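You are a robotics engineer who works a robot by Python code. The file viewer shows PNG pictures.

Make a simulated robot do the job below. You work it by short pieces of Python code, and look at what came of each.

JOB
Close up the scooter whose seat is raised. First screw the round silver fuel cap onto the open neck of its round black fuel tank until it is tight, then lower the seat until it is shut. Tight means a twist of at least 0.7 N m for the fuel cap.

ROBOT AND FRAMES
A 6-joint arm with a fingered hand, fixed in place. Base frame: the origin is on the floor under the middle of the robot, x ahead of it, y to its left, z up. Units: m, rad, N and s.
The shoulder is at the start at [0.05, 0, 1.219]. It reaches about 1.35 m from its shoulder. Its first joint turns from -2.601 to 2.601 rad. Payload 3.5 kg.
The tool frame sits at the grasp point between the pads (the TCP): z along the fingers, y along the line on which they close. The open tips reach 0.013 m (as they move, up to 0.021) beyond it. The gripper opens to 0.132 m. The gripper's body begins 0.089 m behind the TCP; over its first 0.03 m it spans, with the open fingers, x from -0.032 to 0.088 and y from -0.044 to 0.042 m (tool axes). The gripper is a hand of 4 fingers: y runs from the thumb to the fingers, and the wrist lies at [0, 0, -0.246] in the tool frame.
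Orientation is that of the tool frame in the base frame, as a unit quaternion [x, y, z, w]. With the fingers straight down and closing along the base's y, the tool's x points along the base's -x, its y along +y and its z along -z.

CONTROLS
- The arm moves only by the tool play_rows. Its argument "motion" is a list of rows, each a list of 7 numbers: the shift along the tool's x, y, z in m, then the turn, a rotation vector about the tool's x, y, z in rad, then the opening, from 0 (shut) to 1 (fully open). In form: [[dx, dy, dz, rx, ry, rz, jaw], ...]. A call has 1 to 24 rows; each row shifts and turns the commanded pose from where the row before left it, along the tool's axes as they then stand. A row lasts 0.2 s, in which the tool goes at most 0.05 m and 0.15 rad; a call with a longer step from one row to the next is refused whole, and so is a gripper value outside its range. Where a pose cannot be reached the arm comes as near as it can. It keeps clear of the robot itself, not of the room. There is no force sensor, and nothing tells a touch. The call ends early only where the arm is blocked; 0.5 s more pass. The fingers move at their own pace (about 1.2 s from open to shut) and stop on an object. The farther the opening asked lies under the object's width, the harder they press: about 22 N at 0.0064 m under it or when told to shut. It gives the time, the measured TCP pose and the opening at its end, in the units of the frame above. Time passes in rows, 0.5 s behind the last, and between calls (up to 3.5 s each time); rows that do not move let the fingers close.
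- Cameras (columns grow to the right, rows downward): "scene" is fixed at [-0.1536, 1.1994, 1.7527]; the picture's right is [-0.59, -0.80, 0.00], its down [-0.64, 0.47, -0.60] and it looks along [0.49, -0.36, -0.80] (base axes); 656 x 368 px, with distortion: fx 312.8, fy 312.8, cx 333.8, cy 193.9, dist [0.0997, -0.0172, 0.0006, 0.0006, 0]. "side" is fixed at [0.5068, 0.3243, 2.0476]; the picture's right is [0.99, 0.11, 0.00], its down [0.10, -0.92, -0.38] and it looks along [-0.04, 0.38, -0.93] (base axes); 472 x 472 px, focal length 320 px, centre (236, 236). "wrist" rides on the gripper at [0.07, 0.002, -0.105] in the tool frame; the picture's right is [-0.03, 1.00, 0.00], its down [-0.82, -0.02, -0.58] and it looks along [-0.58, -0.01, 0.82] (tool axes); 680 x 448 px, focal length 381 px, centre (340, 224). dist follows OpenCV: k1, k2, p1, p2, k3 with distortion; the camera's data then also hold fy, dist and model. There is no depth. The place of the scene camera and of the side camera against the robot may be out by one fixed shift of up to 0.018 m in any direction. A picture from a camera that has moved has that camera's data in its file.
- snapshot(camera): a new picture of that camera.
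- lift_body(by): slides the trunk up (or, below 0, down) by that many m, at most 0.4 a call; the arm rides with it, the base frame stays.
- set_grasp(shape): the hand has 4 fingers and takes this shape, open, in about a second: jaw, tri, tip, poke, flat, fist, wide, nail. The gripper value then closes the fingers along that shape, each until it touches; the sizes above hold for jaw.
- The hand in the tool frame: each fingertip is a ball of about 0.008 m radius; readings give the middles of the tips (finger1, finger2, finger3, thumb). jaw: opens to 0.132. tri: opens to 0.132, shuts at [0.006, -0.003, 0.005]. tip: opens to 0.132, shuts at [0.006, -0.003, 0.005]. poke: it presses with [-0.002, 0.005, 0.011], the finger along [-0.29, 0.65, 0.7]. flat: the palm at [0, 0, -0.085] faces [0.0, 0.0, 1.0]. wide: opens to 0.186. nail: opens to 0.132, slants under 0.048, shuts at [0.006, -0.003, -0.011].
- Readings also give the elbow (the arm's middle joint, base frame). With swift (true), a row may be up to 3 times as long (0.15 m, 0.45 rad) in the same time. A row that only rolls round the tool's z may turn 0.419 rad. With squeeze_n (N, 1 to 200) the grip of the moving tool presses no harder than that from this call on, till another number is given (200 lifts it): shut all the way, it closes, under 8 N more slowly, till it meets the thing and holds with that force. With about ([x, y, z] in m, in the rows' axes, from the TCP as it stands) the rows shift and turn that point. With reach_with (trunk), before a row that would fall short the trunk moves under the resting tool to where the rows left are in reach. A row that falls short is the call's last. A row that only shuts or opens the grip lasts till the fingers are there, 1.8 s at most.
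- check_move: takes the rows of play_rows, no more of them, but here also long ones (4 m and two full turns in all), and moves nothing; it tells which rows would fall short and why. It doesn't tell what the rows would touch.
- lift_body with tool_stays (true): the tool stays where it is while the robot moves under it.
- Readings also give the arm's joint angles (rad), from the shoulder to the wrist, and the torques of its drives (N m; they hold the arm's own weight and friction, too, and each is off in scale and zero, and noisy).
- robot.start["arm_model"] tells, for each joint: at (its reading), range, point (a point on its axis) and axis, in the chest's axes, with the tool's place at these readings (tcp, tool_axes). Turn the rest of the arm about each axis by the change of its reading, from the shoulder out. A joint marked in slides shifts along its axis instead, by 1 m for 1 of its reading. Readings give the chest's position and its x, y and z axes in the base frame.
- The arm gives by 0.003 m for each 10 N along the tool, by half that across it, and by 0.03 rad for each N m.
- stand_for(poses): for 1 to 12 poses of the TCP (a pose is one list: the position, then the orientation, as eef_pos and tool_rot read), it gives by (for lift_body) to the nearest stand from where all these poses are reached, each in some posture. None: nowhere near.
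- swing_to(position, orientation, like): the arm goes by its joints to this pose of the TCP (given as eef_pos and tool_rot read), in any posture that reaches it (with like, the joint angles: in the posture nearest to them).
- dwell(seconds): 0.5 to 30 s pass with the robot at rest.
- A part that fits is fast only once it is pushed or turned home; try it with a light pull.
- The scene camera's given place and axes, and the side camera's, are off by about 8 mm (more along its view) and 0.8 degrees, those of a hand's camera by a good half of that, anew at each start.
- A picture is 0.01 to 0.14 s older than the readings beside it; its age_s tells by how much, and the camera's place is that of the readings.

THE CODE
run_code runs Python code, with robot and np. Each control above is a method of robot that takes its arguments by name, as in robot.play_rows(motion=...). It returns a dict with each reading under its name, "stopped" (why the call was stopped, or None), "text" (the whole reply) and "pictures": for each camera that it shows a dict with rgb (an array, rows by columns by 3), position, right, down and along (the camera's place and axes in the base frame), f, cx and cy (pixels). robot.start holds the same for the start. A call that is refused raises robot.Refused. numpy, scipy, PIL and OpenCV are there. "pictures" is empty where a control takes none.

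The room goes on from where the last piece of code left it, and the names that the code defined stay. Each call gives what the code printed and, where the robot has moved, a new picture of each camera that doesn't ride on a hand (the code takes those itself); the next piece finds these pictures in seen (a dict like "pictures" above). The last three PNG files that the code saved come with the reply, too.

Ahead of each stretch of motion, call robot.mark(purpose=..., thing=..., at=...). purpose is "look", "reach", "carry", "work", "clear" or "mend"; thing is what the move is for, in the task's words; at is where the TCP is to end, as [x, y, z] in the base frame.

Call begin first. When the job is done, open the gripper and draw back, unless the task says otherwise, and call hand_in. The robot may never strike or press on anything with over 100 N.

Request:
begin()

```text
The code runs in /workdir/runs/start0.
time_s: 0.0
eef_pos: [0.9427, 0.2021, 0.9724]
tool_rot: [0.0, 1.0, 0.0, 0.0]
width: 0.132
shape: jaw
fingertips: [[0.0175, 0.0739, 0.0052], [-0.0182, 0.0746, 0.0047], [-0.0177, -0.0744, 0.0049], [0.0173, -0.0737, 0.0055]]
joint angles: [-0.222, 0.0, 0.19, 0.246, 0.0, -1.571, -1.349]
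joint torques: [0.03, 0.0, 0.43, 0.2, 0.01, -0.03, 0.0]
elbow: [0.8445, 0.1818, 1.2183]
trunk travel left (down, up): [-0.884, 0.086]
chest position: [0.0011, -0.0003, 1.2192]
chest axes: [[1.0, 0.0, 0.0], [0.0, 1.0, 0.0], [0.0, 0.0, 1.0]]
at 0 s; pictures: scene, side
```

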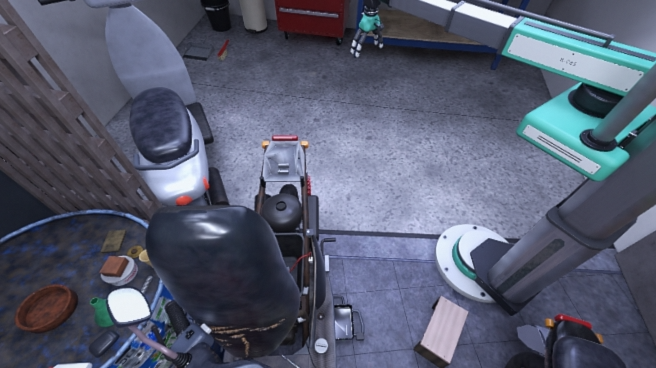

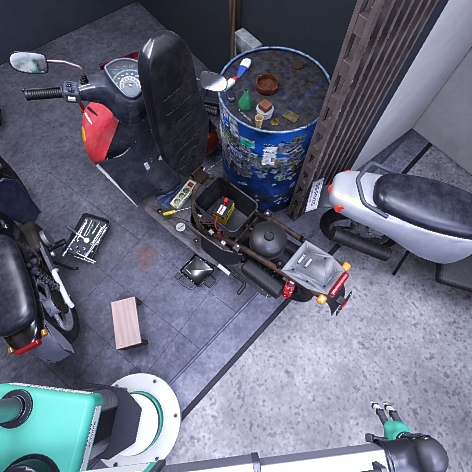

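```python
from PIL import Image
import json
print({k:(v if k!='pictures' else None) for k,v in robot.start.items()})
P=robot.start['pictures']
for k,v in P.items():
    print(k,{a:(b if a!='rgb' else b.shape) for a,b in v.items()})
def up(im,box,s,name):
    I=Image.fromarray(im).crop(box); I=I.resize((I.width*s,I.height*s),Image.BICUBIC); I.save(name)
up(P['scene']['rgb'],(120,110,400,368),4,'a.png')
up(P['side']['rgb'],(110,20,370,330),4,'b.png')
```

```text
{'stopped': None, 'text': 'time_s: 0.0\neef_pos: [0.9427, 0.2021, 0.9724]\ntool_rot: [0.0, 1.0, 0.0, 0.0]\nwidth: 0.132\nshape: jaw\nfingertips: [[0.0175, 0.0739, 0.0052], [-0.0182, 0.0746, 0.0047], [-0.0177, -0.0744, 0.0049], [0.0173, -0.0737, 0.0055]]\njoint angles: [-0.222, 0.0, 0.19, 0.246, 0.0, -1.571, -1.349]\njoint torques: [0.03, 0.0, 0.43, 0.2, 0.01, -0.03, 0.0]\nelbow: [0.8445, 0.1818, 1.2183]\ntrunk travel left (down, up): [-0.884, 0.086]\nchest position: [0.0011, -0.0003, 1.2192]\nchest axes: [[1.0, 0.0, 0.0], [0.0, 1.0, 0.0], [0.0, 0.0, 1.0]]', 'time_s': 0.0, 'eef_pos': [0.9427, 0.2021, 0.9724], 'tool_rot': [0.0, 1.0, 0.0, 0.0], 'width': 0.132, 'shape': 'jaw', 'fingertips': [[0.0175, 0.0739, 0.0052], [-0.0182, 0.0746, 0.0047], [-0.0177, -0.0744, 0.0049], [0.0173, -0.0737, 0.0055]], 'joint angles': [-0.222, 0.0, 0.19, 0.246, 0.0, -1.571, -1.349], 'joint torques': [0.03, 0.0, 0.43, 0.2, 0.01, -0.03, 0.0], 'elbow': [0.8445, 0.1818, 1.2183], 'trunk travel left (down, up)': [-0.884, 0.086], 'chest position': [0.0011, -0.0003, 1.2192], 'chest axes': [[1.0, 0.0, 0.0], [0.0, 1.0, 0.0], [0.0, 0.0, 1.0]], 'pictures': None, 'arm_model': {'at': [-0.22218, 0.0, 0.18972, 0.24557, 0.0, -1.5708, -1.34862], 'range': [[-2.56563, 2.56563], [0.0, 0.0], [0.0, 0.31416], [0.0, 0.31416], [-2.86234, 2.86234], [-2.00713, 2.00713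], [-3.00197, 3.00197]], 'point': [[0.05, 0.0, -0.11], [0.05, 0.0, 0.0], [0.5863, 0.1211, 0.0], [0.8453, 0.1796, 0.0], [0.8453, 0.1796, 0.0], [0.9428, 0.2016, 0.0], [0.9428, 0.2016, -0.065]], 'axis': [[0.0, 0.0, -1.0], [0.0, 0.0, 0.0], [0.9754, 0.2203, 0.0], [0.9754, 0.2203, 0.0], [0.9754, 0.2203, 0.0], [0.2203, -0.9754, 0.0001], [0.0, -0.0001, -1.0]], 'slides': [False, False, True, True, False, False, False], 'tcp': [0.9428, 0.2016, -0.2464], 'tool_axes': [[-1.0, 0.0, 0.0], [0.0, 1.0, -0.0001], [0.0, -0.0001, -1.0]]}}
scene {'position': array([-0.1536,  1.1994,  1.7527]), 'right': array([-0.5944, -0.8042,  0.    ]), 'down': array([-0.6405,  0.4734, -0.6047]), 'along': array([ 0.4863, -0.3594, -0.7965]), 'f': 312.8, 'cx': 333.8, 'cy': 193.9, 'fy': 312.8, 'dist': array([ 0.0997, -0.0172,  0.0006,  0.0006,  0.    ]), 'model': 'radial', 'age_s': 0.025, 'rgb': (368, 656, 3)}
wrist {'position': array([0.8741, 0.2035, 1.0774]), 'right': array([0.025 , 0.9997, 0.0017]), 'down': array([ 0.8156, -0.0214,  0.5783]), 'along': array([ 0.5781, -0.013 , -0.8158]), 'f': 380.7, 'cx': 340.0, 'cy': 224.0, 'age_s': 0.027, 'rgb': (448, 680, 3)}
side {'position': array([0.5068, 0.3243, 2.0476]), 'right': array([0.994 , 0.1097, 0.    ]), 'down': array([ 0.1016, -0.9199, -0.3788]), 'along': array([-0.0416,  0.3765, -0.9255]), 'f': 319.6, 'cx': 236.0, 'cy': 236.0, 'age_s': 0.03, 'rgb': (472, 472, 3)}
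at 0 s; pictures: a.png, b.png
```

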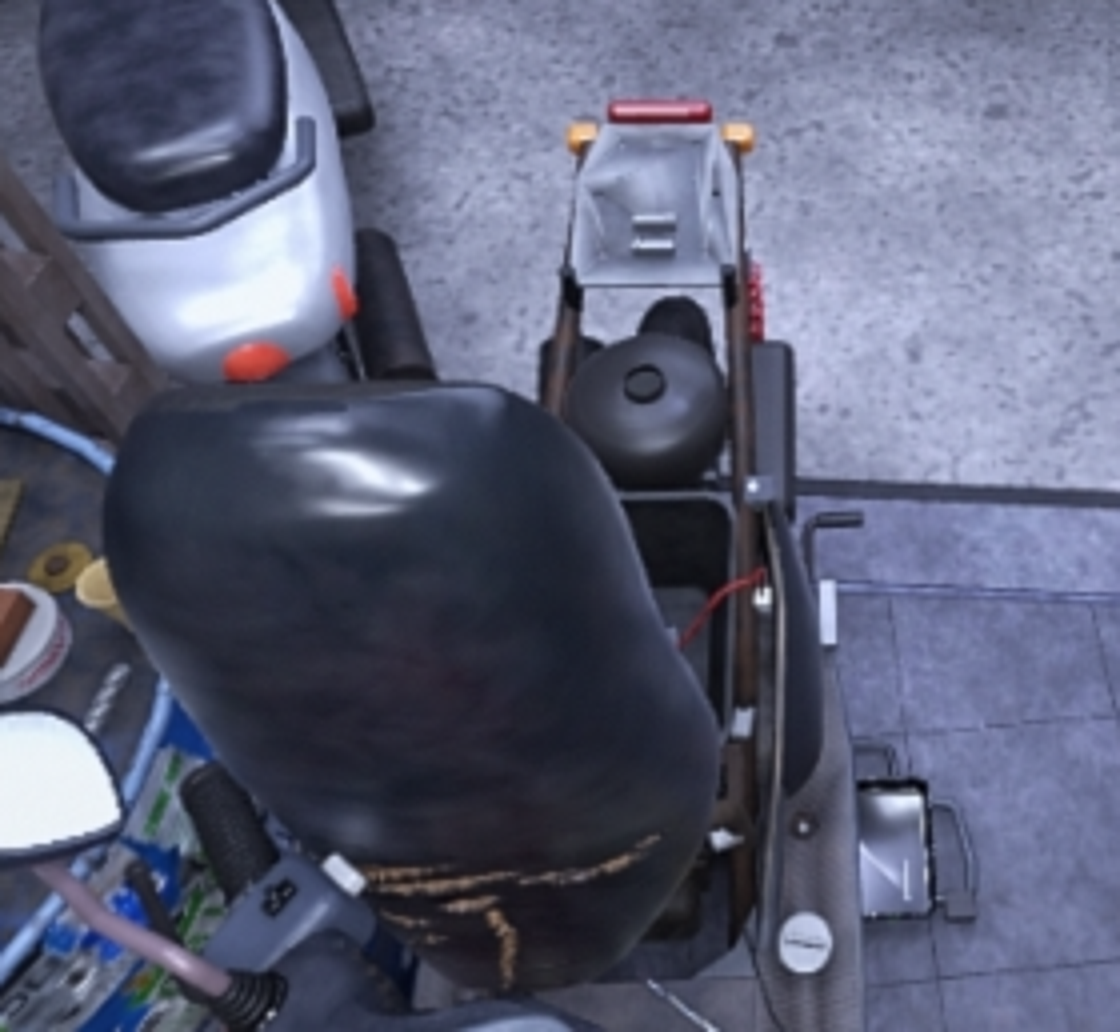

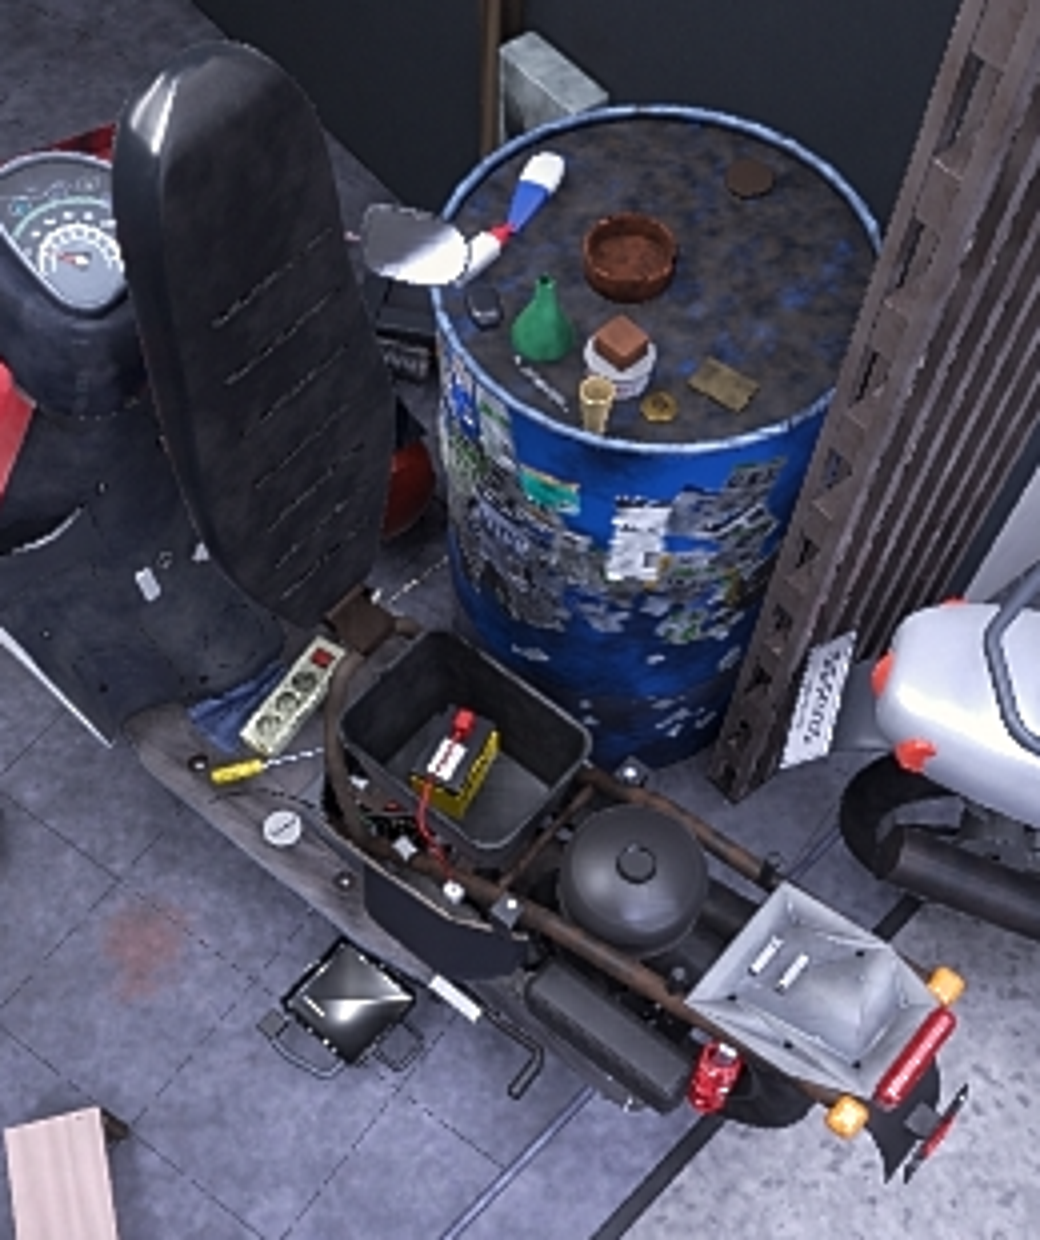

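```python
import cv2
from scipy.spatial.transform import Rotation as Ro
np.set_printoptions(precision=4,suppress=True)
def ray(c,u,v):
    if 'dist' in c:
        K=np.array([[c['f'],0,c['cx']],[0,c['fy'],c['cy']],[0,0,1]])
        x,y=cv2.undistortPoints(np.array([[[u,v]]],float),K,np.array(c['dist']))[0,0]
    else: x,y=(u-c['cx'])/c['f'],(v-c['cy'])/c['f']
    d=x*np.array(c['right'])+y*np.array(c['down'])+np.array(c['along']); return np.array(c['position']),d/np.linalg.norm(d)
def proj(c,p):
    q=np.array(p)-c['position']; x,y,z=q@c['right'],q@c['down'],q@c['along']; x/=z;y/=z
    if 'dist' in c:
        k1,k2,p1,p2,k3=c['dist']; r=x*x+y*y; s=1+k1*r+k2*r*r
        x,y=x*s+2*p1*x*y+p2*(r+2*x*x),y*s+p1*(r+2*y*y)+2*p2*x*y
    return np.array([c['f']*x+c['cx'],c['f']*y+c['cy']])
def tri(*obs):
    A=np.zeros((3,3));b=np.zeros(3);R=[]
    for c,u,v in obs:
        o,d=ray(c,u,v);M=np.eye(3)-np.outer(d,d);A+=M;b+=M@o;R.append((o,M))
    p=np.linalg.solve(A,b);return p,[round(float(np.linalg.norm(M@(p-o))),4) for o,M in R]
def onz(c,u,v,z):
    o,d=ray(c,u,v);return o+d*(z-o[2])/d[2]
S0,D0=P['scene'],P['side']
sa=lambda x,y:(S0,120+(x+.5)/4-.5,110+(y+.5)/4-.5)
sb=lambda x,y:(D0,110+(x+.5)/4-.5,20+(y+.5)/4-.5)
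for n,a,b in [('cap',(805,942),(282,828)),('neck',(644,382),(637,862)),('indL',(738,137),(848,1117)),('indR',(582,137),(945,986)),('tail',(660,110),(917,1057)),('bolt',(754,486),(511,906)),('bolt2',(802,826),(344,881)),('conn',(763,597),(453,891)),('latch',(654,245),(765,957)),('latch2',(654,220),(793,972))]:
    print(n,tri(sa(*a),sb(*b)))
up(P['scene']['rgb'],(290,315,350,368),14,'a.png')
up(P['side']['rgb'],(155,200,215,255),14,'b.png')
Image.fromarray(P['wrist']['rgb']).save('c.png')
```

```text
cap (array([0.1077, 1.0552, 0.3315]), [0.0143, 0.0143])
neck (array([0.6019, 0.9185, 0.65  ]), [0.0054, 0.0054])
indL (array([0.8485, 0.6384, 0.6611]), [0.0031, 0.0031])
indR (array([0.9536, 0.7967, 0.6687]), [0.0033, 0.0033])
tail (array([0.9149, 0.7052, 0.6921]), [0.0038, 0.0038])
bolt (array([0.4592, 0.8744, 0.5805]), [0.008, 0.008])
bolt2 (array([0.2073, 0.9907, 0.3098]), [0.0142, 0.0142])
conn (array([0.3805, 0.9188, 0.4978]), [0.01, 0.01])
latch (array([0.7546, 0.813 , 0.6611]), [0.0055, 0.0055])
latch2 (array([0.7846, 0.7957, 0.6667]), [0.0041, 0.0041])
at 0 s; pictures: a.png, b.png, c.png
```

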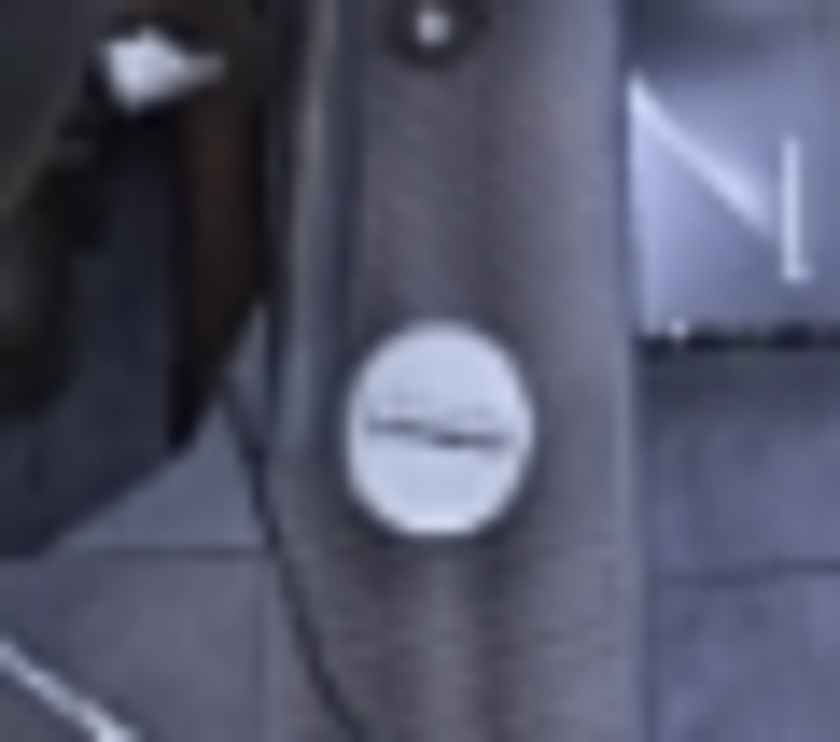

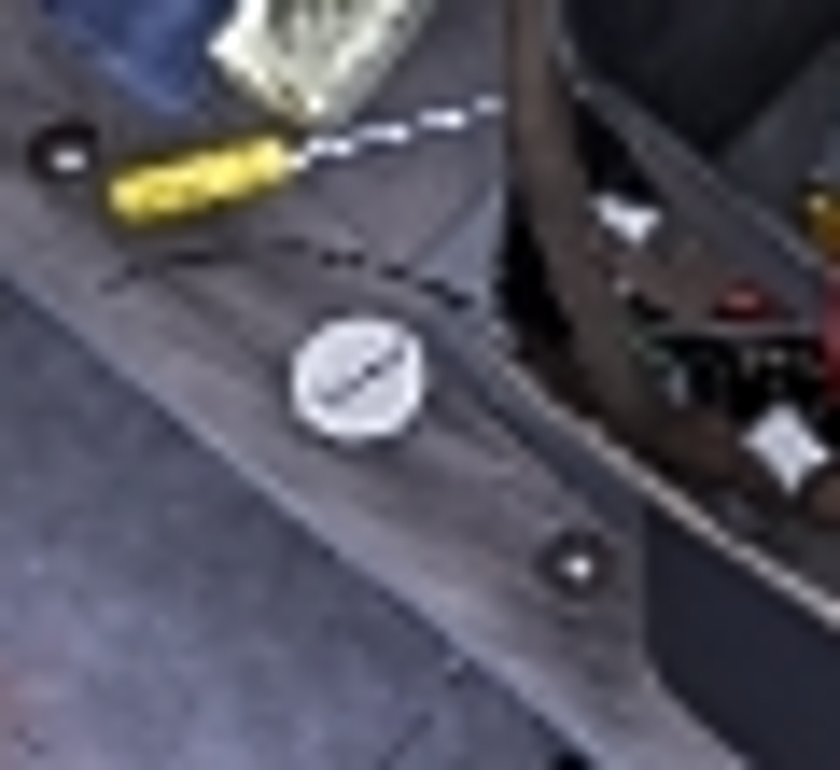

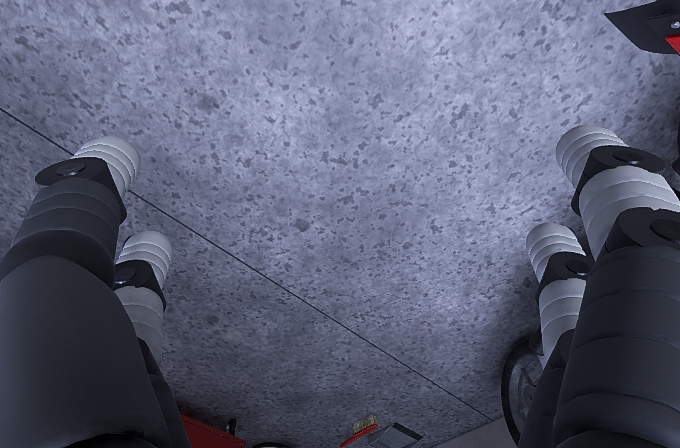

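```python
from PIL import ImageDraw
def pose(r): return np.array(r['eef_pos']),Ro.from_quat(r['tool_rot'])
def crop(c,box,s,name,pts=(),gam=1.0,grid=0):
    im=c['rgb']
    if gam!=1: im=(255*(im/255.)**gam).astype(np.uint8)
    I=Image.fromarray(im).crop(box); I=I.resize((I.width*s,I.height*s),Image.BICUBIC); d=ImageDraw.Draw(I)
    if grid:
        for x in range((box[0]//grid+1)*grid,box[2],grid):
            X=(x-box[0]+.5)*s; d.line([X,0,X,8],fill='yellow'); d.text((X+2,8),str(x),fill='yellow')
        for y in range((box[1]//grid+1)*grid,box[3],grid):
            Y=(y-box[1]+.5)*s; d.line([0,Y,8,Y],fill='yellow'); d.text((10,Y-4),str(y),fill='yellow')
    for p in pts:
        u,v=proj(c,p); X,Y=(u-box[0]+.5)*s,(v-box[1]+.5)*s; d.ellipse([X-2,Y-2,X+2,Y+2],fill='red')
    I.save(name); return I
p,R=pose(robot.start); tips=[p+R.apply(t) for t in robot.start['fingertips']]
A=crop(S0,(335,0,405,70),10,'a.png',tips+[p+[0,0,.246]],grid=10)
B=crop(D0,(360,390,430,460),10,'a.png',tips+[p+[0,0,.246]],grid=10)
W=Image.new('RGB',(1400,700));W.paste(A,(0,0));W.paste(B,(700,0));W.save('a.png')
crop(D0,(100,20,270,260),5,'b.png',gam=.6,grid=20)
crop(S0,(100,190,350,368),5,'c.png',gam=.6,grid=20)
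for z in (.6,.65,.7): print(onz(*sb(350,605),z))
for z in (1.2,1.3,1.4): print(onz(*sb(200,70),z), onz(*sa(320,400),z))
```

```text
[0.1942 1.2639 0.6   ]
[0.205  1.2314 0.65  ]
[0.2158 1.199  0.7   ]
[0.0861 1.4581 1.2   ] [0.3183 1.2016 1.2   ]
[0.1357 1.3243 1.3   ] [0.2329 1.2012 1.3   ]
[0.1854 1.1906 1.4   ] [0.1475 1.2008 1.4   ]
at 0 s; pictures: a.png, b.png, c.png
```

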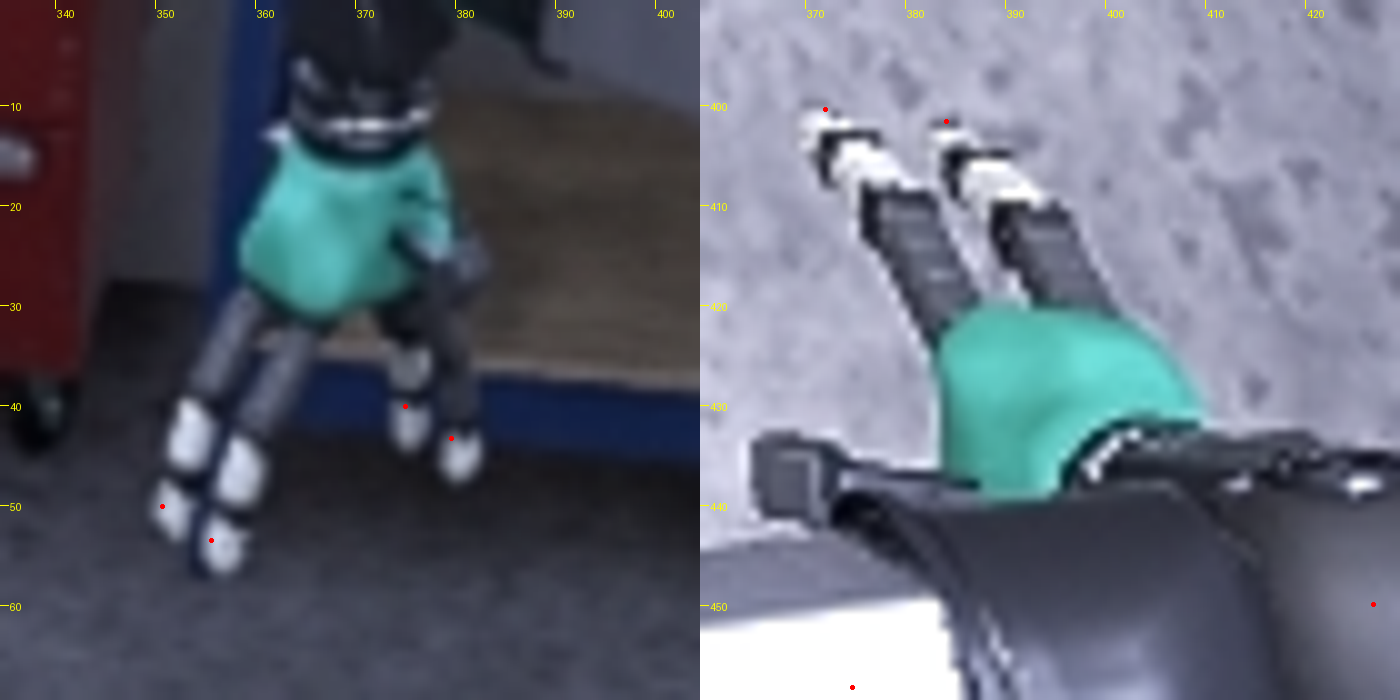

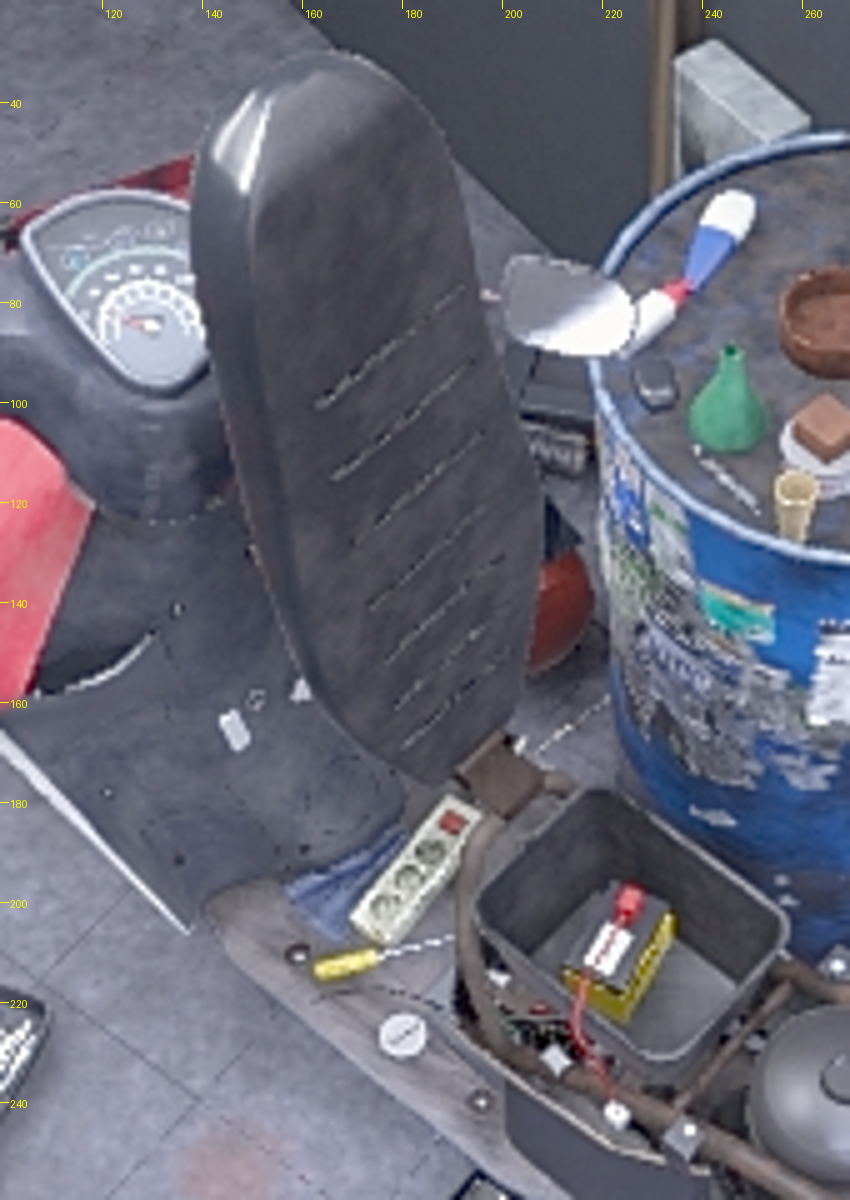

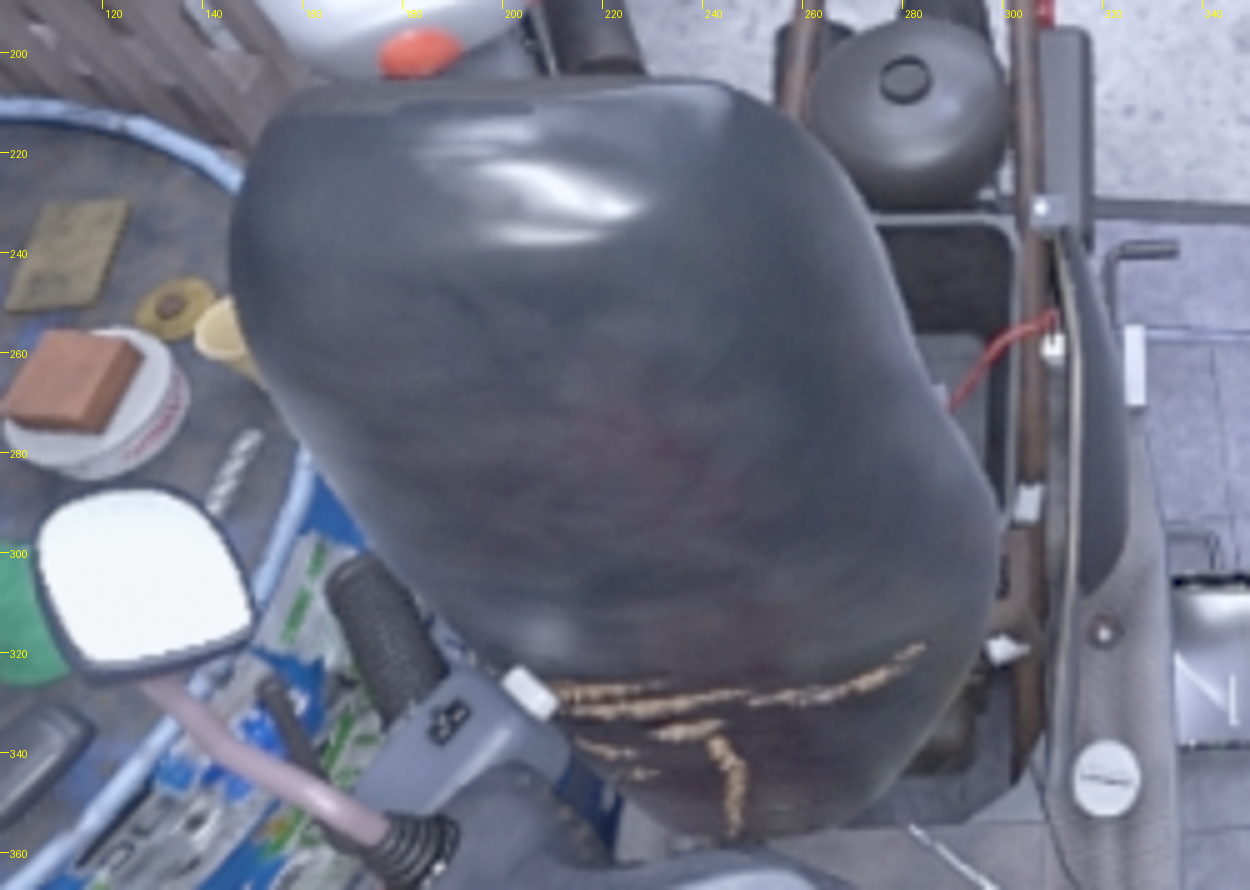

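```python
from scipy.spatial.transform import Slerp
from scipy.interpolate import CubicSpline, PchipInterpolator
R0=Ro.from_quat([0,1,0,0])
def Rdown(yaw): return Ro.from_euler('z',yaw)*R0
def pol(az,r,z): a=np.radians(az); return np.array([0.05+r*np.cos(a),r*np.sin(a),z])
cmd={'p':np.array(robot.start['eef_pos']),'R':R0,'j':1.0}
LOG=[]
def mkrows(poses,start=None):
    p,R=(cmd['p'],cmd['R']) if start is None else start; rows=[]
    for q,Q,j in poses:
        rows.append([*map(float,R.inv().apply(q-p)),*map(float,(R.inv()*Q).as_rotvec()),float(j)]); p,R=q,Q
    return rows
def path(way,v=0.045,w=0.14,ease=True):
    # way: list of (p,R,jaw); smooth path from the commanded pose
    W=[(cmd['p'],cmd['R'],cmd['j'])]+list(way)
    d=[max(np.linalg.norm(b[0]-a[0])/v,(a[1].inv()*b[1]).magnitude()/w,1e-3) for a,b in zip(W,W[1:])]
    t=np.r_[0,np.cumsum(d)]
    fp=PchipInterpolator(t,np.array([a[0] for a in W])); fr=Slerp(t,Ro.concatenate([a[1] for a in W])); js=[a[2] for a in W]
    tt=np.linspace(0,t[-1],600); pp=fp(tt); rr=fr(tt)
    ds=np.maximum(np.linalg.norm(np.diff(pp,axis=0),axis=1)/v,(rr[:-1].inv()*rr[1:]).magnitude()/w)+1e-9; s=np.r_[0,np.cumsum(ds)]
    n=int(np.ceil(s[-1]+(1 if ease and s[-1]>2 else 0))); wt=np.ones(n)
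    if ease and s[-1]>2: wt[0]=wt[-1]=.5
    ts=np.clip(np.interp(np.cumsum(wt)/wt.sum()*s[-1],s,tt),0,t[-1])
    return [(fp(x),fr(x),float(np.interp(x,t,js))) for x in ts]
def show(r):
    p,R=pose(r); print('t',r['time_s'],'p',p,'dp',p-cmd['p'],'drot',(cmd['R'].inv()*R).as_rotvec(),'w',r['width'],'stop',r['stopped']); print('  q',r['joint angles'],'tau',r['joint torques'])
def play(poses,quiet=False,**kw):
    for i in range(0,len(poses),24):
        ch=poses[i:i+24]; r=robot.play_rows(motion=mkrows(ch),**kw)
        cmd.update(p=np.array(ch[-1][0]),R=ch[-1][1],j=ch[-1][2]); LOG.append(r)
        if r['stopped']: print(r['text']); break
    if not quiet: show(r)
    return r
def snap(c='wrist',name=None):
    r=robot.snapshot(camera=c); v=r['pictures'][c]; v['r']={k:x for k,x in r.items() if k!='pictures'}
    if name: Image.fromarray(v['rgb']).save(name)
    return v
ps=path([(pol(25,.915,.95),Rdown(np.radians(20)),1),(pol(38,.915,.90),Rdown(np.radians(42)),1),(pol(51,.915,.85),Rdown(np.radians(56)),.9)])
print(len(ps)); print(robot.check_move(motion=mkrows(ps))['text'])
robot.mark(purpose='reach',thing='fuel cap',at=[0.108,1.055,0.33])
r=play(ps); print(list(r['pictures'].keys()))
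W1=snap('wrist','a.png')
```

```text
15
would fall short: row 2, 3, 4, 5, 6, 7, 8, 9, 10, 11, 12, 13, 14, 15 (row 2: the arm can't take that pose from this posture; short by 0.033 m and 0.052 rad; no clear posture reaches the last pose from here; with reach_with the robot looks for a place from which the rows are in reach)
fingertips at the last pose, as now bent (base frame): [[0.554, 0.737, 0.845], [0.574, 0.767, 0.845], [0.697, 0.684, 0.845], [0.677, 0.654, 0.845]]
t 0.8 p [0.9335 0.2338 0.9733] dp [ 0.3077 -0.4773  0.1233] drot [0.     0.     0.9234] w 0.132 stop None
  q [-0.26, 0.0, 0.19, 0.244, -0.002, -1.571, -1.367] tau [0.28, 0.0, 0.19, 0.18, 0.07, -0.04, -0.01]
[]
at 1 s; pictures: scene, side, a.png
```

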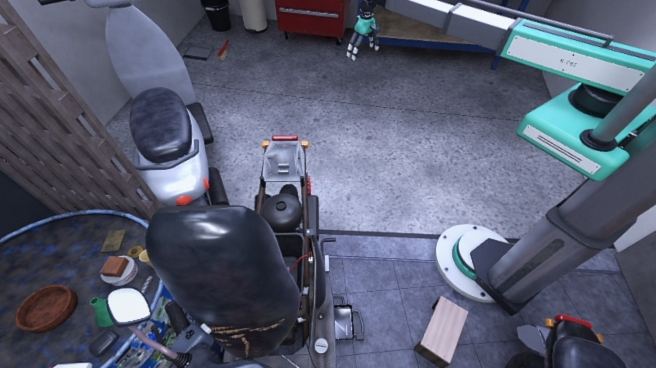

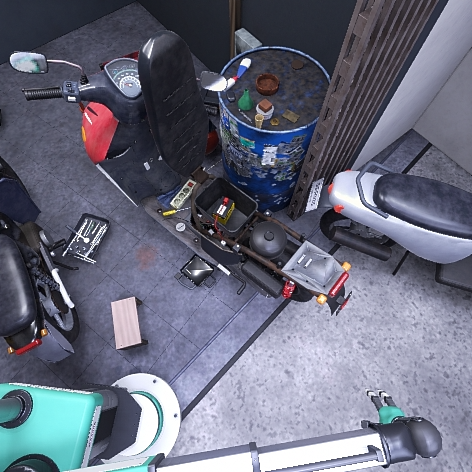

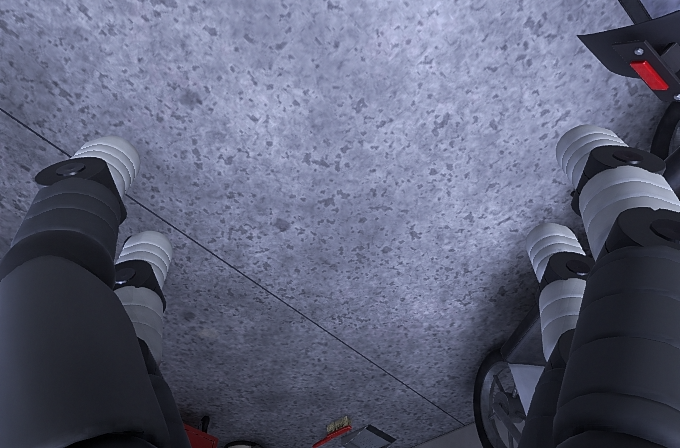

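```python
print(r['text'])
p,R=pose(r); cmd.update(p=p,R=R,j=1.0)
for dz in (0.005,0.01,0.02,0.04,0.08,-0.01,-0.03):
    print(dz,robot.check_move(motion=[[0,0,dz,0,0,0,1]])['text'])
ps=path([(pol(25,.915,p[2]),Rdown(np.radians(20)),1),(pol(38,.915,p[2]),Rdown(np.radians(42)),1),(pol(51,.915,p[2]),Rdown(np.radians(56)),.9)])
print(robot.check_move(motion=mkrows(ps))['text'])
print(robot.stand_for(poses=[[0.108,1.055,0.33,*Rdown(.97).as_quat()]]))
print(robot.stand_for(poses=[[0.108,1.055,0.33,*Rdown(.97).as_quat()],[0.108,1.055,0.38,*Rdown(.97).as_quat()]]))
print(robot.stand_for(poses=[[0.108,1.055,0.33,*Rdown(.97).as_quat()],[0.108,1.055,0.48,*Rdown(.97).as_quat()]]))
import inspect
print([m for m in dir(robot) if not m.startswith('_')])
```

```text
time_s: 0.8
eef_pos: [0.9335, 0.2338, 0.9733]
tool_rot: [-0.027, 1.0, 0.0, 0.0]
width: 0.132
shape: jaw
fingertips: [[0.0175, 0.0739, 0.0052], [-0.0182, 0.0746, 0.0047], [-0.0177, -0.0744, 0.0049], [0.0173, -0.0737, 0.0055]]
joint angles: [-0.26, 0.0, 0.19, 0.244, -0.002, -1.571, -1.367]
joint torques: [0.28, 0.0, 0.19, 0.18, 0.07, -0.04, -0.01]
elbow: [0.8352, 0.2116, 1.2202]
out of reach, approached as far as the arm can: row 2 (row 2: the arm can't take that pose from this posture; short by 0.034 m and 0.052 rad)
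joints allow a turn about the tool's z of: [4.363, -1.571]
trunk travel left (down, up): [-0.884, 0.086]
chest position: [0.0012, -0.0005, 1.2192]
chest axes: [[1.0, 0.0, -0.0001], [0.0, 1.0, 0.0002], [0.0001, -0.0002, 1.0]]
0.005 would fall short: row 1 (row 1: the arm can't take that pose from this posture; short by 0.005 m and 0.0 rad; no clear posture reaches the last pose from here; with reach_with the robot looks for a place from which the rows are in reach)
fingertips at the last pose, as now bent (base frame): [[0.912, 0.307, 0.961], [0.948, 0.309, 0.961], [0.957, 0.161, 0.961], [0.921, 0.159, 0.961]]
0.01 would fall short: row 1 (row 1: the arm can't take that pose from this posture; short by 0.01 m and 0.0 rad; no clear posture reaches the last pose from here; with reach_with the robot looks for a place from which the rows are in reach)
fingertips at the last pose, as now bent (base frame): [[0.912, 0.307, 0.956], [0.948, 0.309, 0.956], [0.957, 0.161, 0.956], [0.921, 0.159, 0.956]]
0.02 would fall short: row 1 (row 1: the arm can't take that pose from this posture; short by 0.02 m and 0.0 rad; no clear posture reaches the last pose from here; with reach_with the robot looks for a place from which the rows are in reach)
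fingertips at the last pose, as now bent (base frame): [[0.912, 0.307, 0.946], [0.948, 0.309, 0.946], [0.957, 0.161, 0.946], [0.921, 0.159, 0.946]]
0.04 would fall short: row 1 (row 1: the arm can't take that pose from this posture; short by 0.04 m and 0.0 rad; no clear posture reaches the last pose from here; with reach_with the robot looks for a place from which the rows are in reach)
fingertips at the last pose, as now bent (base frame): [[0.912, 0.307, 0.926], [0.948, 0.309, 0.926], [0.957, 0.161, 0.926], [0.921, 0.159, 0.926]]
0.08 would fall short: row 1 (row 1: the arm can't take that pose from this posture; short by 0.08 m and 0.0 rad; no clear posture reaches the last pose from here; with reach_with the robot looks for a place from which the rows are in reach)
fingertips at the last pose, as now bent (base frame): [[0.912, 0.307, 0.886], [0.948, 0.309, 0.886], [0.957, 0.161, 0.886], [0.921, 0.159, 0.886]]
-0.01 would fall short: row 1 (row 1: the arm can't take that pose from this posture; short by 0.01 m and 0.0 rad; no clear posture reaches the last pose from here; it does with the tool turned by [-0.262, -0.017, 0.0] rad about the base axes; with reach_with the robot looks for a place from which the rows are in reach)
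fingertips at the last pose, as now bent (base frame): [[0.912, 0.307, 0.976], [0.948, 0.309, 0.976], [0.957, 0.161, 0.976], [0.921, 0.159, 0.976]]
-0.03 would fall short: row 1 (row 1: the arm can't take that pose from this posture; short by 0.03 m and 0.0 rad; no clear posture reaches the last pose from here; with reach_with the robot looks for a place from which the rows are in reach)
fingertips at the last pose, as now bent (base frame): [[0.912, 0.307, 0.996], [0.948, 0.309, 0.996], [0.957, 0.161, 0.996], [0.921, 0.159, 0.996]]
every row is in reach
fingertips at the last pose, as now bent (base frame): [[0.553, 0.736, 0.966], [0.573, 0.766, 0.966], [0.696, 0.684, 0.966], [0.676, 0.654, 0.966]]
{'stopped': None, 'text': 'by: None', 'by': None, 'pictures': {}}
{'stopped': None, 'text': 'by: None', 'by': None, 'pictures': {}}
{'stopped': None, 'text': 'by: None', 'by': None, 'pictures': {}}
['Refused', 'start']
at 1 s; pictures: scene, side
```

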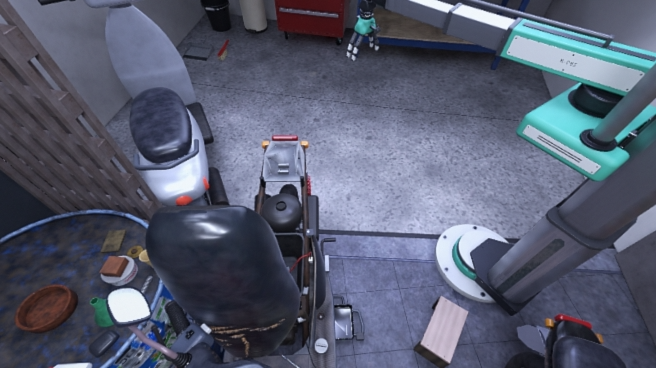

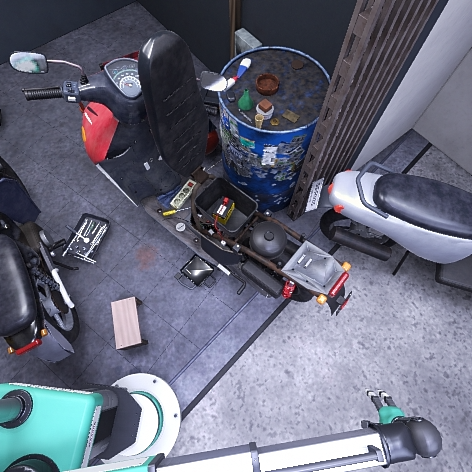

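```python
def sync():
    t=robot.check_move(motion=[[0,0,0,0,0,0,cmd['j']]])['text']
    return np.array(eval(t.split('(base frame):')[1].strip().split('\n')[0]))
print(sync(), sync().mean(0))
def go(way,v=0.045,w=0.14,ease=True,**kw):
    ps=path(way,v,w,ease)
    t=robot.check_move(motion=mkrows(ps[:24]))['text']
    if 'every row is in reach' not in t: print('NOT PLAYED',t); return None
    return play(ps,**kw)
def lift(by,quiet=False):
    r=robot.lift_body(by=float(by)); cmd['p']=cmd['p']+[0,0,by]; LOG.append(r)
    if r['stopped']: print(r['text'])
    if not quiet: show(r)
    return r
z=cmd['p'][2]; cmd['R']=Rdown(0.054)
robot.mark(purpose='reach',thing='fuel cap',at=[0.108,1.055,0.33])
r=go([(pol(27,.915,z),Rdown(np.radians(20)),1),(pol(39,.915,z),Rdown(np.radians(40)),1),(pol(51,.915,z),Rdown(np.radians(56)),1)])
W1=snap('wrist','a.png')
```

```text
[[0.912 0.307 0.966]
 [0.948 0.309 0.966]
 [0.957 0.161 0.966]
 [0.921 0.159 0.966]] [0.9345 0.234  0.966 ]
t 1.5 p [0.9173 0.2876 0.9724] dp [ 0.2915 -0.4235 -0.0009] drot [0.0009 0.0028 0.8332] w 0.132 stop None
  q [-0.321, 0.0, 0.19, 0.244, -0.003, -1.571, -1.395] tau [0.39, -0.02, -0.21, -0.26, 0.07, -0.02, -0.05]
at 1 s; pictures: scene, side, a.png
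```

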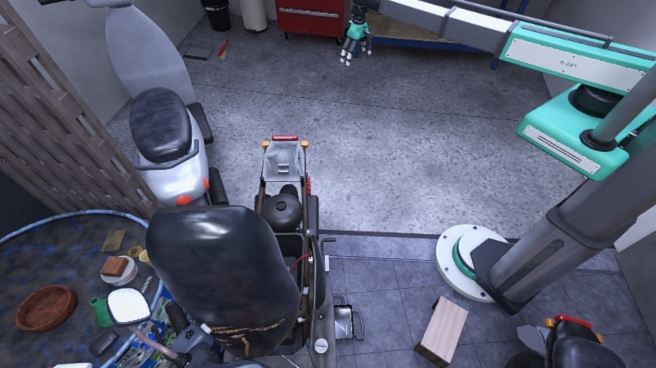

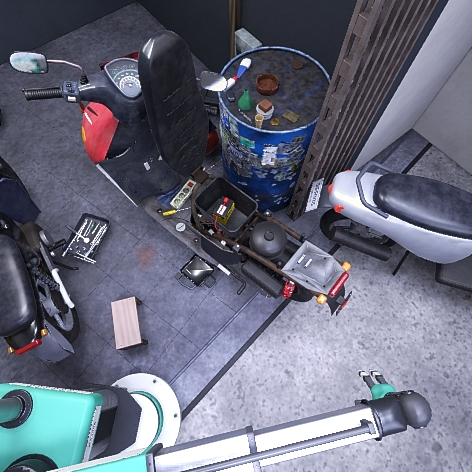

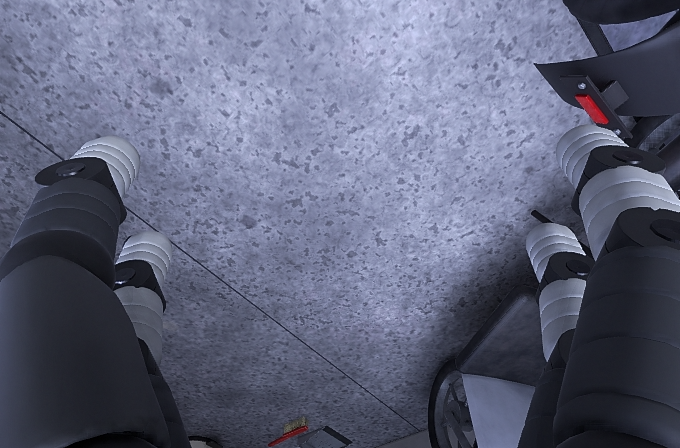

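```python
print(r['text']); print(list(r.keys()))
print(sync(), sync().mean(0))
p,R=pose(r); cmd.update(p=p,R=R)
ps=path([(pol(27,.915,p[2]),Rdown(np.radians(20)),1),(pol(39,.915,p[2]),Rdown(np.radians(40)),1),(pol(51,.915,p[2]),Rdown(np.radians(56)),1)])
print(np.array(mkrows(ps)))
```

```text
time_s: 1.5
eef_pos: [0.9173, 0.2876, 0.9724]
tool_rot: [-0.072, 0.997, -0.001, -0.001]
width: 0.132
shape: jaw
fingertips: [[0.0175, 0.0739, 0.0052], [-0.0182, 0.0746, 0.0047], [-0.0177, -0.0744, 0.0049], [0.0173, -0.0737, 0.0055]]
joint angles: [-0.321, 0.0, 0.19, 0.244, -0.003, -1.571, -1.395]
joint torques: [0.39, -0.02, -0.21, -0.26, 0.07, -0.02, -0.05]
elbow: [0.8223, 0.2533, 1.2205]
out of reach, approached as far as the arm can: row 2 (row 2: the arm can't take that pose from this posture; short by 0.011 m and 0.017 rad)
joints allow a turn about the tool's z of: [4.363, -1.571]
trunk travel left (down, up): [-0.884, 0.086]
chest position: [0.0012, -0.0004, 1.2192]
chest axes: [[1.0, -0.0002, 0.0], [0.0002, 1.0, 0.0001], [0.0, -0.0001, 1.0]]
['stopped', 'text', 'time_s', 'eef_pos', 'tool_rot', 'width', 'shape', 'fingertips', 'joint angles', 'joint torques', 'elbow', 'out of reach, approached as far as the arm can', "joints allow a turn about the tool's z of", 'trunk travel left (down, up)', 'chest position', 'chest axes', 'pictures']
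[[0.89  0.358 0.969]
 [0.926 0.363 0.969]
 [0.947 0.216 0.969]
 [0.911 0.211 0.969]] [0.9185 0.287  0.969 ]
[[ 0.0038  0.0214 -0.     -0.0003 -0.0004 -0.0319  1.    ]
 [ 0.0079  0.0427 -0.0001 -0.0005 -0.0007 -0.0641  1.    ]
 [ 0.0072  0.0428 -0.     -0.0005 -0.0007 -0.0646  1.    ]
 [ 0.0065  0.043  -0.     -0.0003 -0.0005 -0.0699  1.    ]
 [ 0.0059  0.043   0.      0.      0.     -0.0792  1.    ]
 [ 0.0046  0.0432  0.      0.      0.     -0.0786  1.    ]
 [ 0.0032  0.0433  0.      0.      0.     -0.0787  1.    ]
 [ 0.0017  0.0434  0.      0.      0.     -0.0796  1.    ]
 [ 0.0003  0.0434  0.      0.      0.     -0.0657  1.    ]
 [-0.0004  0.0434  0.      0.      0.     -0.0637  1.    ]
 [-0.001   0.0434  0.      0.      0.     -0.0632  1.    ]
 [-0.0017  0.0434  0.      0.      0.     -0.0627  1.    ]
 [-0.0015  0.0217  0.      0.      0.     -0.0312  1.    ]]
at 1 s; pictures: scene, side
```

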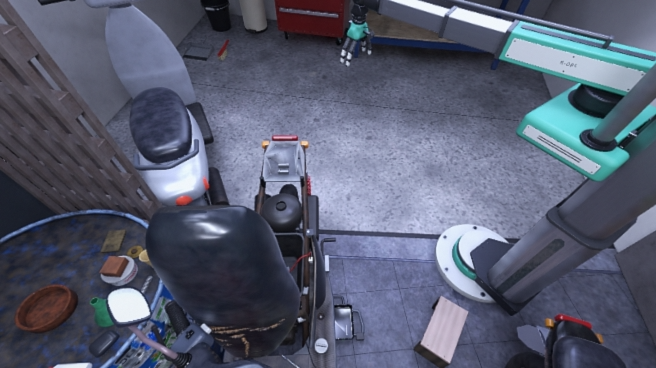

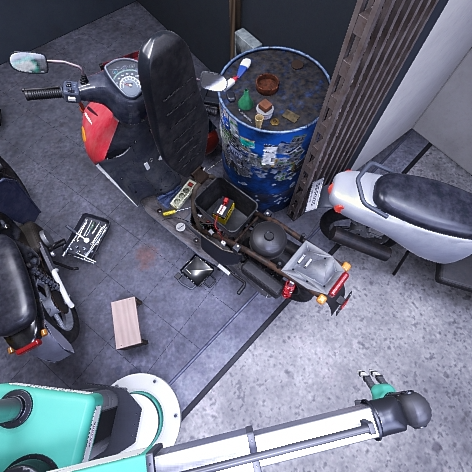

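```python
def chk(rows): 
    t=robot.check_move(motion=[list(map(float,x)) for x in rows])['text']; return t
for dz in np.arange(-.005,.0051,.0005):
    t=chk([[0,0,dz,0,0,0,1]]); print(round(dz,4),t[:105].replace('\n',' '), t.split('(base frame):')[1][:24])
for ax in (3,4):
  for a in (-.1,-.03,.03,.1):
    row=[0]*6+[1]; row[ax]=a; print(ax,a,chk([row])[:110].replace('\n',' '))
print(chk(mkrows(ps)))
```

```text
-0.005 would fall short: row 1 (row 1: the arm can't take that pose from this posture; short by 0.006 m and 0.0   [[0.89, 0.358, 0.974], 
-0.0045 would fall short: row 1 (row 1: the arm can't take that pose from this posture; short by 0.005 m and 0.0   [[0.89, 0.358, 0.974], 
-0.004 would fall short: row 1 (row 1: the arm can't take that pose from this posture; short by 0.005 m and 0.0   [[0.89, 0.358, 0.973], 
-0.0035 would fall short: row 1 (row 1: the arm can't take that pose from this posture; short by 0.004 m and 0.0   [[0.89, 0.358, 0.973], 
-0.003 would fall short: row 1 (row 1: the arm can't take that pose from this posture; short by 0.004 m and 0.0   [[0.89, 0.358, 0.972], 
-0.0025 would fall short: row 1 (row 1: the arm can't take that pose from this posture; short by 0.003 m and 0.0   [[0.89, 0.358, 0.972], 
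-0.002 every row is in reach fingertips at the last pose, as now bent (base frame): [[0.89, 0.358, 0.971], [0.92  [[0.89, 0.358, 0.971], 
-0.0015 every row is in reach fingertips at the last pose, as now bent (base frame): [[0.89, 0.358, 0.971], [0.92  [[0.89, 0.358, 0.971], 
-0.001 every row is in reach fingertips at the last pose, as now bent (base frame): [[0.89, 0.358, 0.97], [0.926  [[0.89, 0.358, 0.97], [
-0.0005 every row is in reach fingertips at the last pose, as now bent (base frame): [[0.89, 0.358, 0.97], [0.926  [[0.89, 0.358, 0.97], [
-0.0 every row is in reach fingertips at the last pose, as now bent (base frame): [[0.89, 0.358, 0.969], [0.92  [[0.89, 0.358, 0.969], 
0.0005 every row is in reach fingertips at the last pose, as now bent (base frame): [[0.89, 0.358, 0.969], [0.92  [[0.89, 0.358, 0.969], 
0.001 every row is in reach fingertips at the last pose, as now bent (base frame): [[0.89, 0.358, 0.968], [0.92  [[0.89, 0.358, 0.968], 
0.0015 every row is in reach fingertips at the last pose, as now bent (base frame): [[0.89, 0.358, 0.968], [0.92  [[0.89, 0.358, 0.968], 
0.002 every row is in reach fingertips at the last pose, as now bent (base frame): [[0.89, 0.358, 0.967], [0.92  [[0.89, 0.358, 0.967], 
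0.0025 every row is in reach fingertips at the last pose, as now bent (base frame): [[0.89, 0.358, 0.967], [0.92  [[0.89, 0.358, 0.967], 
0.003 every row is in reach fingertips at the last pose, as now bent (base frame): [[0.89, 0.358, 0.966], [0.92  [[0.89, 0.358, 0.966], 
0.0035 every row is in reach fingertips at the last pose, as now bent (base frame): [[0.89, 0.358, 0.966], [0.92  [[0.89, 0.358, 0.966], 
0.004 would fall short: row 1 (row 1: the arm can't take that pose from this posture; short by 0.003 m and 0.0   [[0.89, 0.358, 0.965], 
0.0045 would fall short: row 1 (row 1: the arm can't take that pose from this posture; short by 0.004 m and 0.0   [[0.89, 0.358, 0.965], 
0.005 would fall short: row 1 (row 1: the arm can't take that pose from this posture; short by 0.004 m and 0.0   [[0.89, 0.358, 0.964], 
3 -0.1 every row is in reach fingertips at the last pose, as now bent (base frame): [[0.89, 0.358, 0.977], [0.926, 0.
3 -0.03 every row is in reach fingertips at the last pose, as now bent (base frame): [[0.89, 0.358, 0.971], [0.926, 0.
3 0.03 every row is in reach fingertips at the last pose, as now bent (base frame): [[0.89, 0.358, 0.967], [0.926, 0.
3 0.1 every row is in reach fingertips at the last pose, as now bent (base frame): [[0.89, 0.357, 0.962], [0.926, 0.
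4 -0.1 every row is in reach fingertips at the last pose, as now bent (base frame): [[0.891, 0.358, 0.967], [0.926, 0
4 -0.03 every row is in reach fingertips at the last pose, as now bent (base frame): [[0.89, 0.358, 0.969], [0.926, 0.
4 0.03 every row is in reach fingertips at the last pose, as now bent (base frame): [[0.89, 0.358, 0.97], [0.926, 0.3
4 0.1 every row is in reach fingertips at the last pose, as now bent (base frame): [[0.89, 0.358, 0.971], [0.925, 0.
every row is in reach
fingertips at the last pose, as now bent (base frame): [[0.557, 0.738, 0.969], [0.577, 0.767, 0.969], [0.699, 0.684, 0.97], [0.679, 0.655, 0.969]]
at 1 s; pictures: scene, side
```

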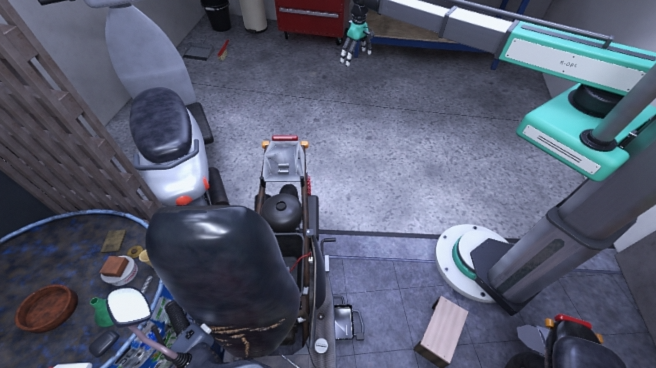

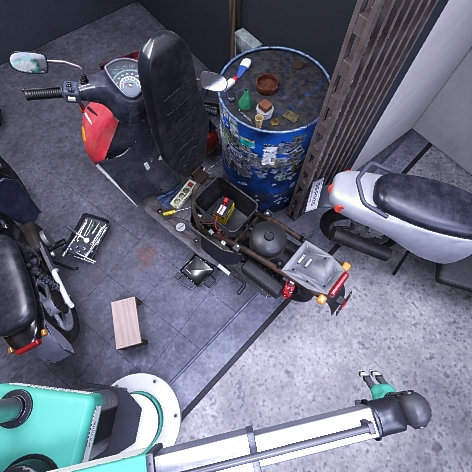

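```python
def swing(p,R,like=None):
    kw={} if like is None else {'like':list(map(float,like))}
    r=robot.swing_to(position=list(map(float,p)),orientation=list(map(float,R.as_quat())),**kw)
    cmd.update(p=np.array(p),R=R); LOG.append(r); show(r)
    if r['stopped'] or 'out of reach' in r['text']: print(r['text'])
    return r
robot.mark(purpose='reach',thing='fuel cap',at=[0.108,1.055,0.33])
r=swing(pol(52,.915,.9728),Rdown(np.radians(56)))
W1=snap('wrist','a.png')
print(r['text']); print(sync().mean(0))
```

```text
t 4.1 p [0.613  0.7215 0.9738] dp [-0.0003  0.0005  0.001 ] drot [ 0.0026  0.0036 -0.0009] w 0.132 stop None
  q [-0.909, 0.0, 0.194, 0.241, -0.003, -1.573, -1.639] tau [0.65, -0.02, -0.23, -0.3, 0.05, -0.03, -0.05]
time_s: 4.1
eef_pos: [0.613, 0.7215, 0.9738]
tool_rot: [-0.47, 0.883, -0.002, -0.001]
width: 0.132
shape: jaw
fingertips: [[0.0175, 0.0739, 0.0052], [-0.0182, 0.0746, 0.0047], [-0.0177, -0.0744, 0.0049], [0.0173, -0.0737, 0.0055]]
joint angles: [-0.909, 0.0, 0.194, 0.241, -0.003, -1.573, -1.639]
joint torques: [0.65, -0.02, -0.23, -0.3, 0.05, -0.03, -0.05]
elbow: [0.5511, 0.639, 1.2177]
trunk travel left (down, up): [-0.884, 0.086]
chest position: [0.0011, -0.0003, 1.2192]
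chest axes: [[1.0, 0.0, 0.0], [0.0, 1.0, 0.0], [0.0, 0.0, 1.0]]
[0.6135 0.721  0.968 ]
at 4 s; pictures: scene, side, a.png
```

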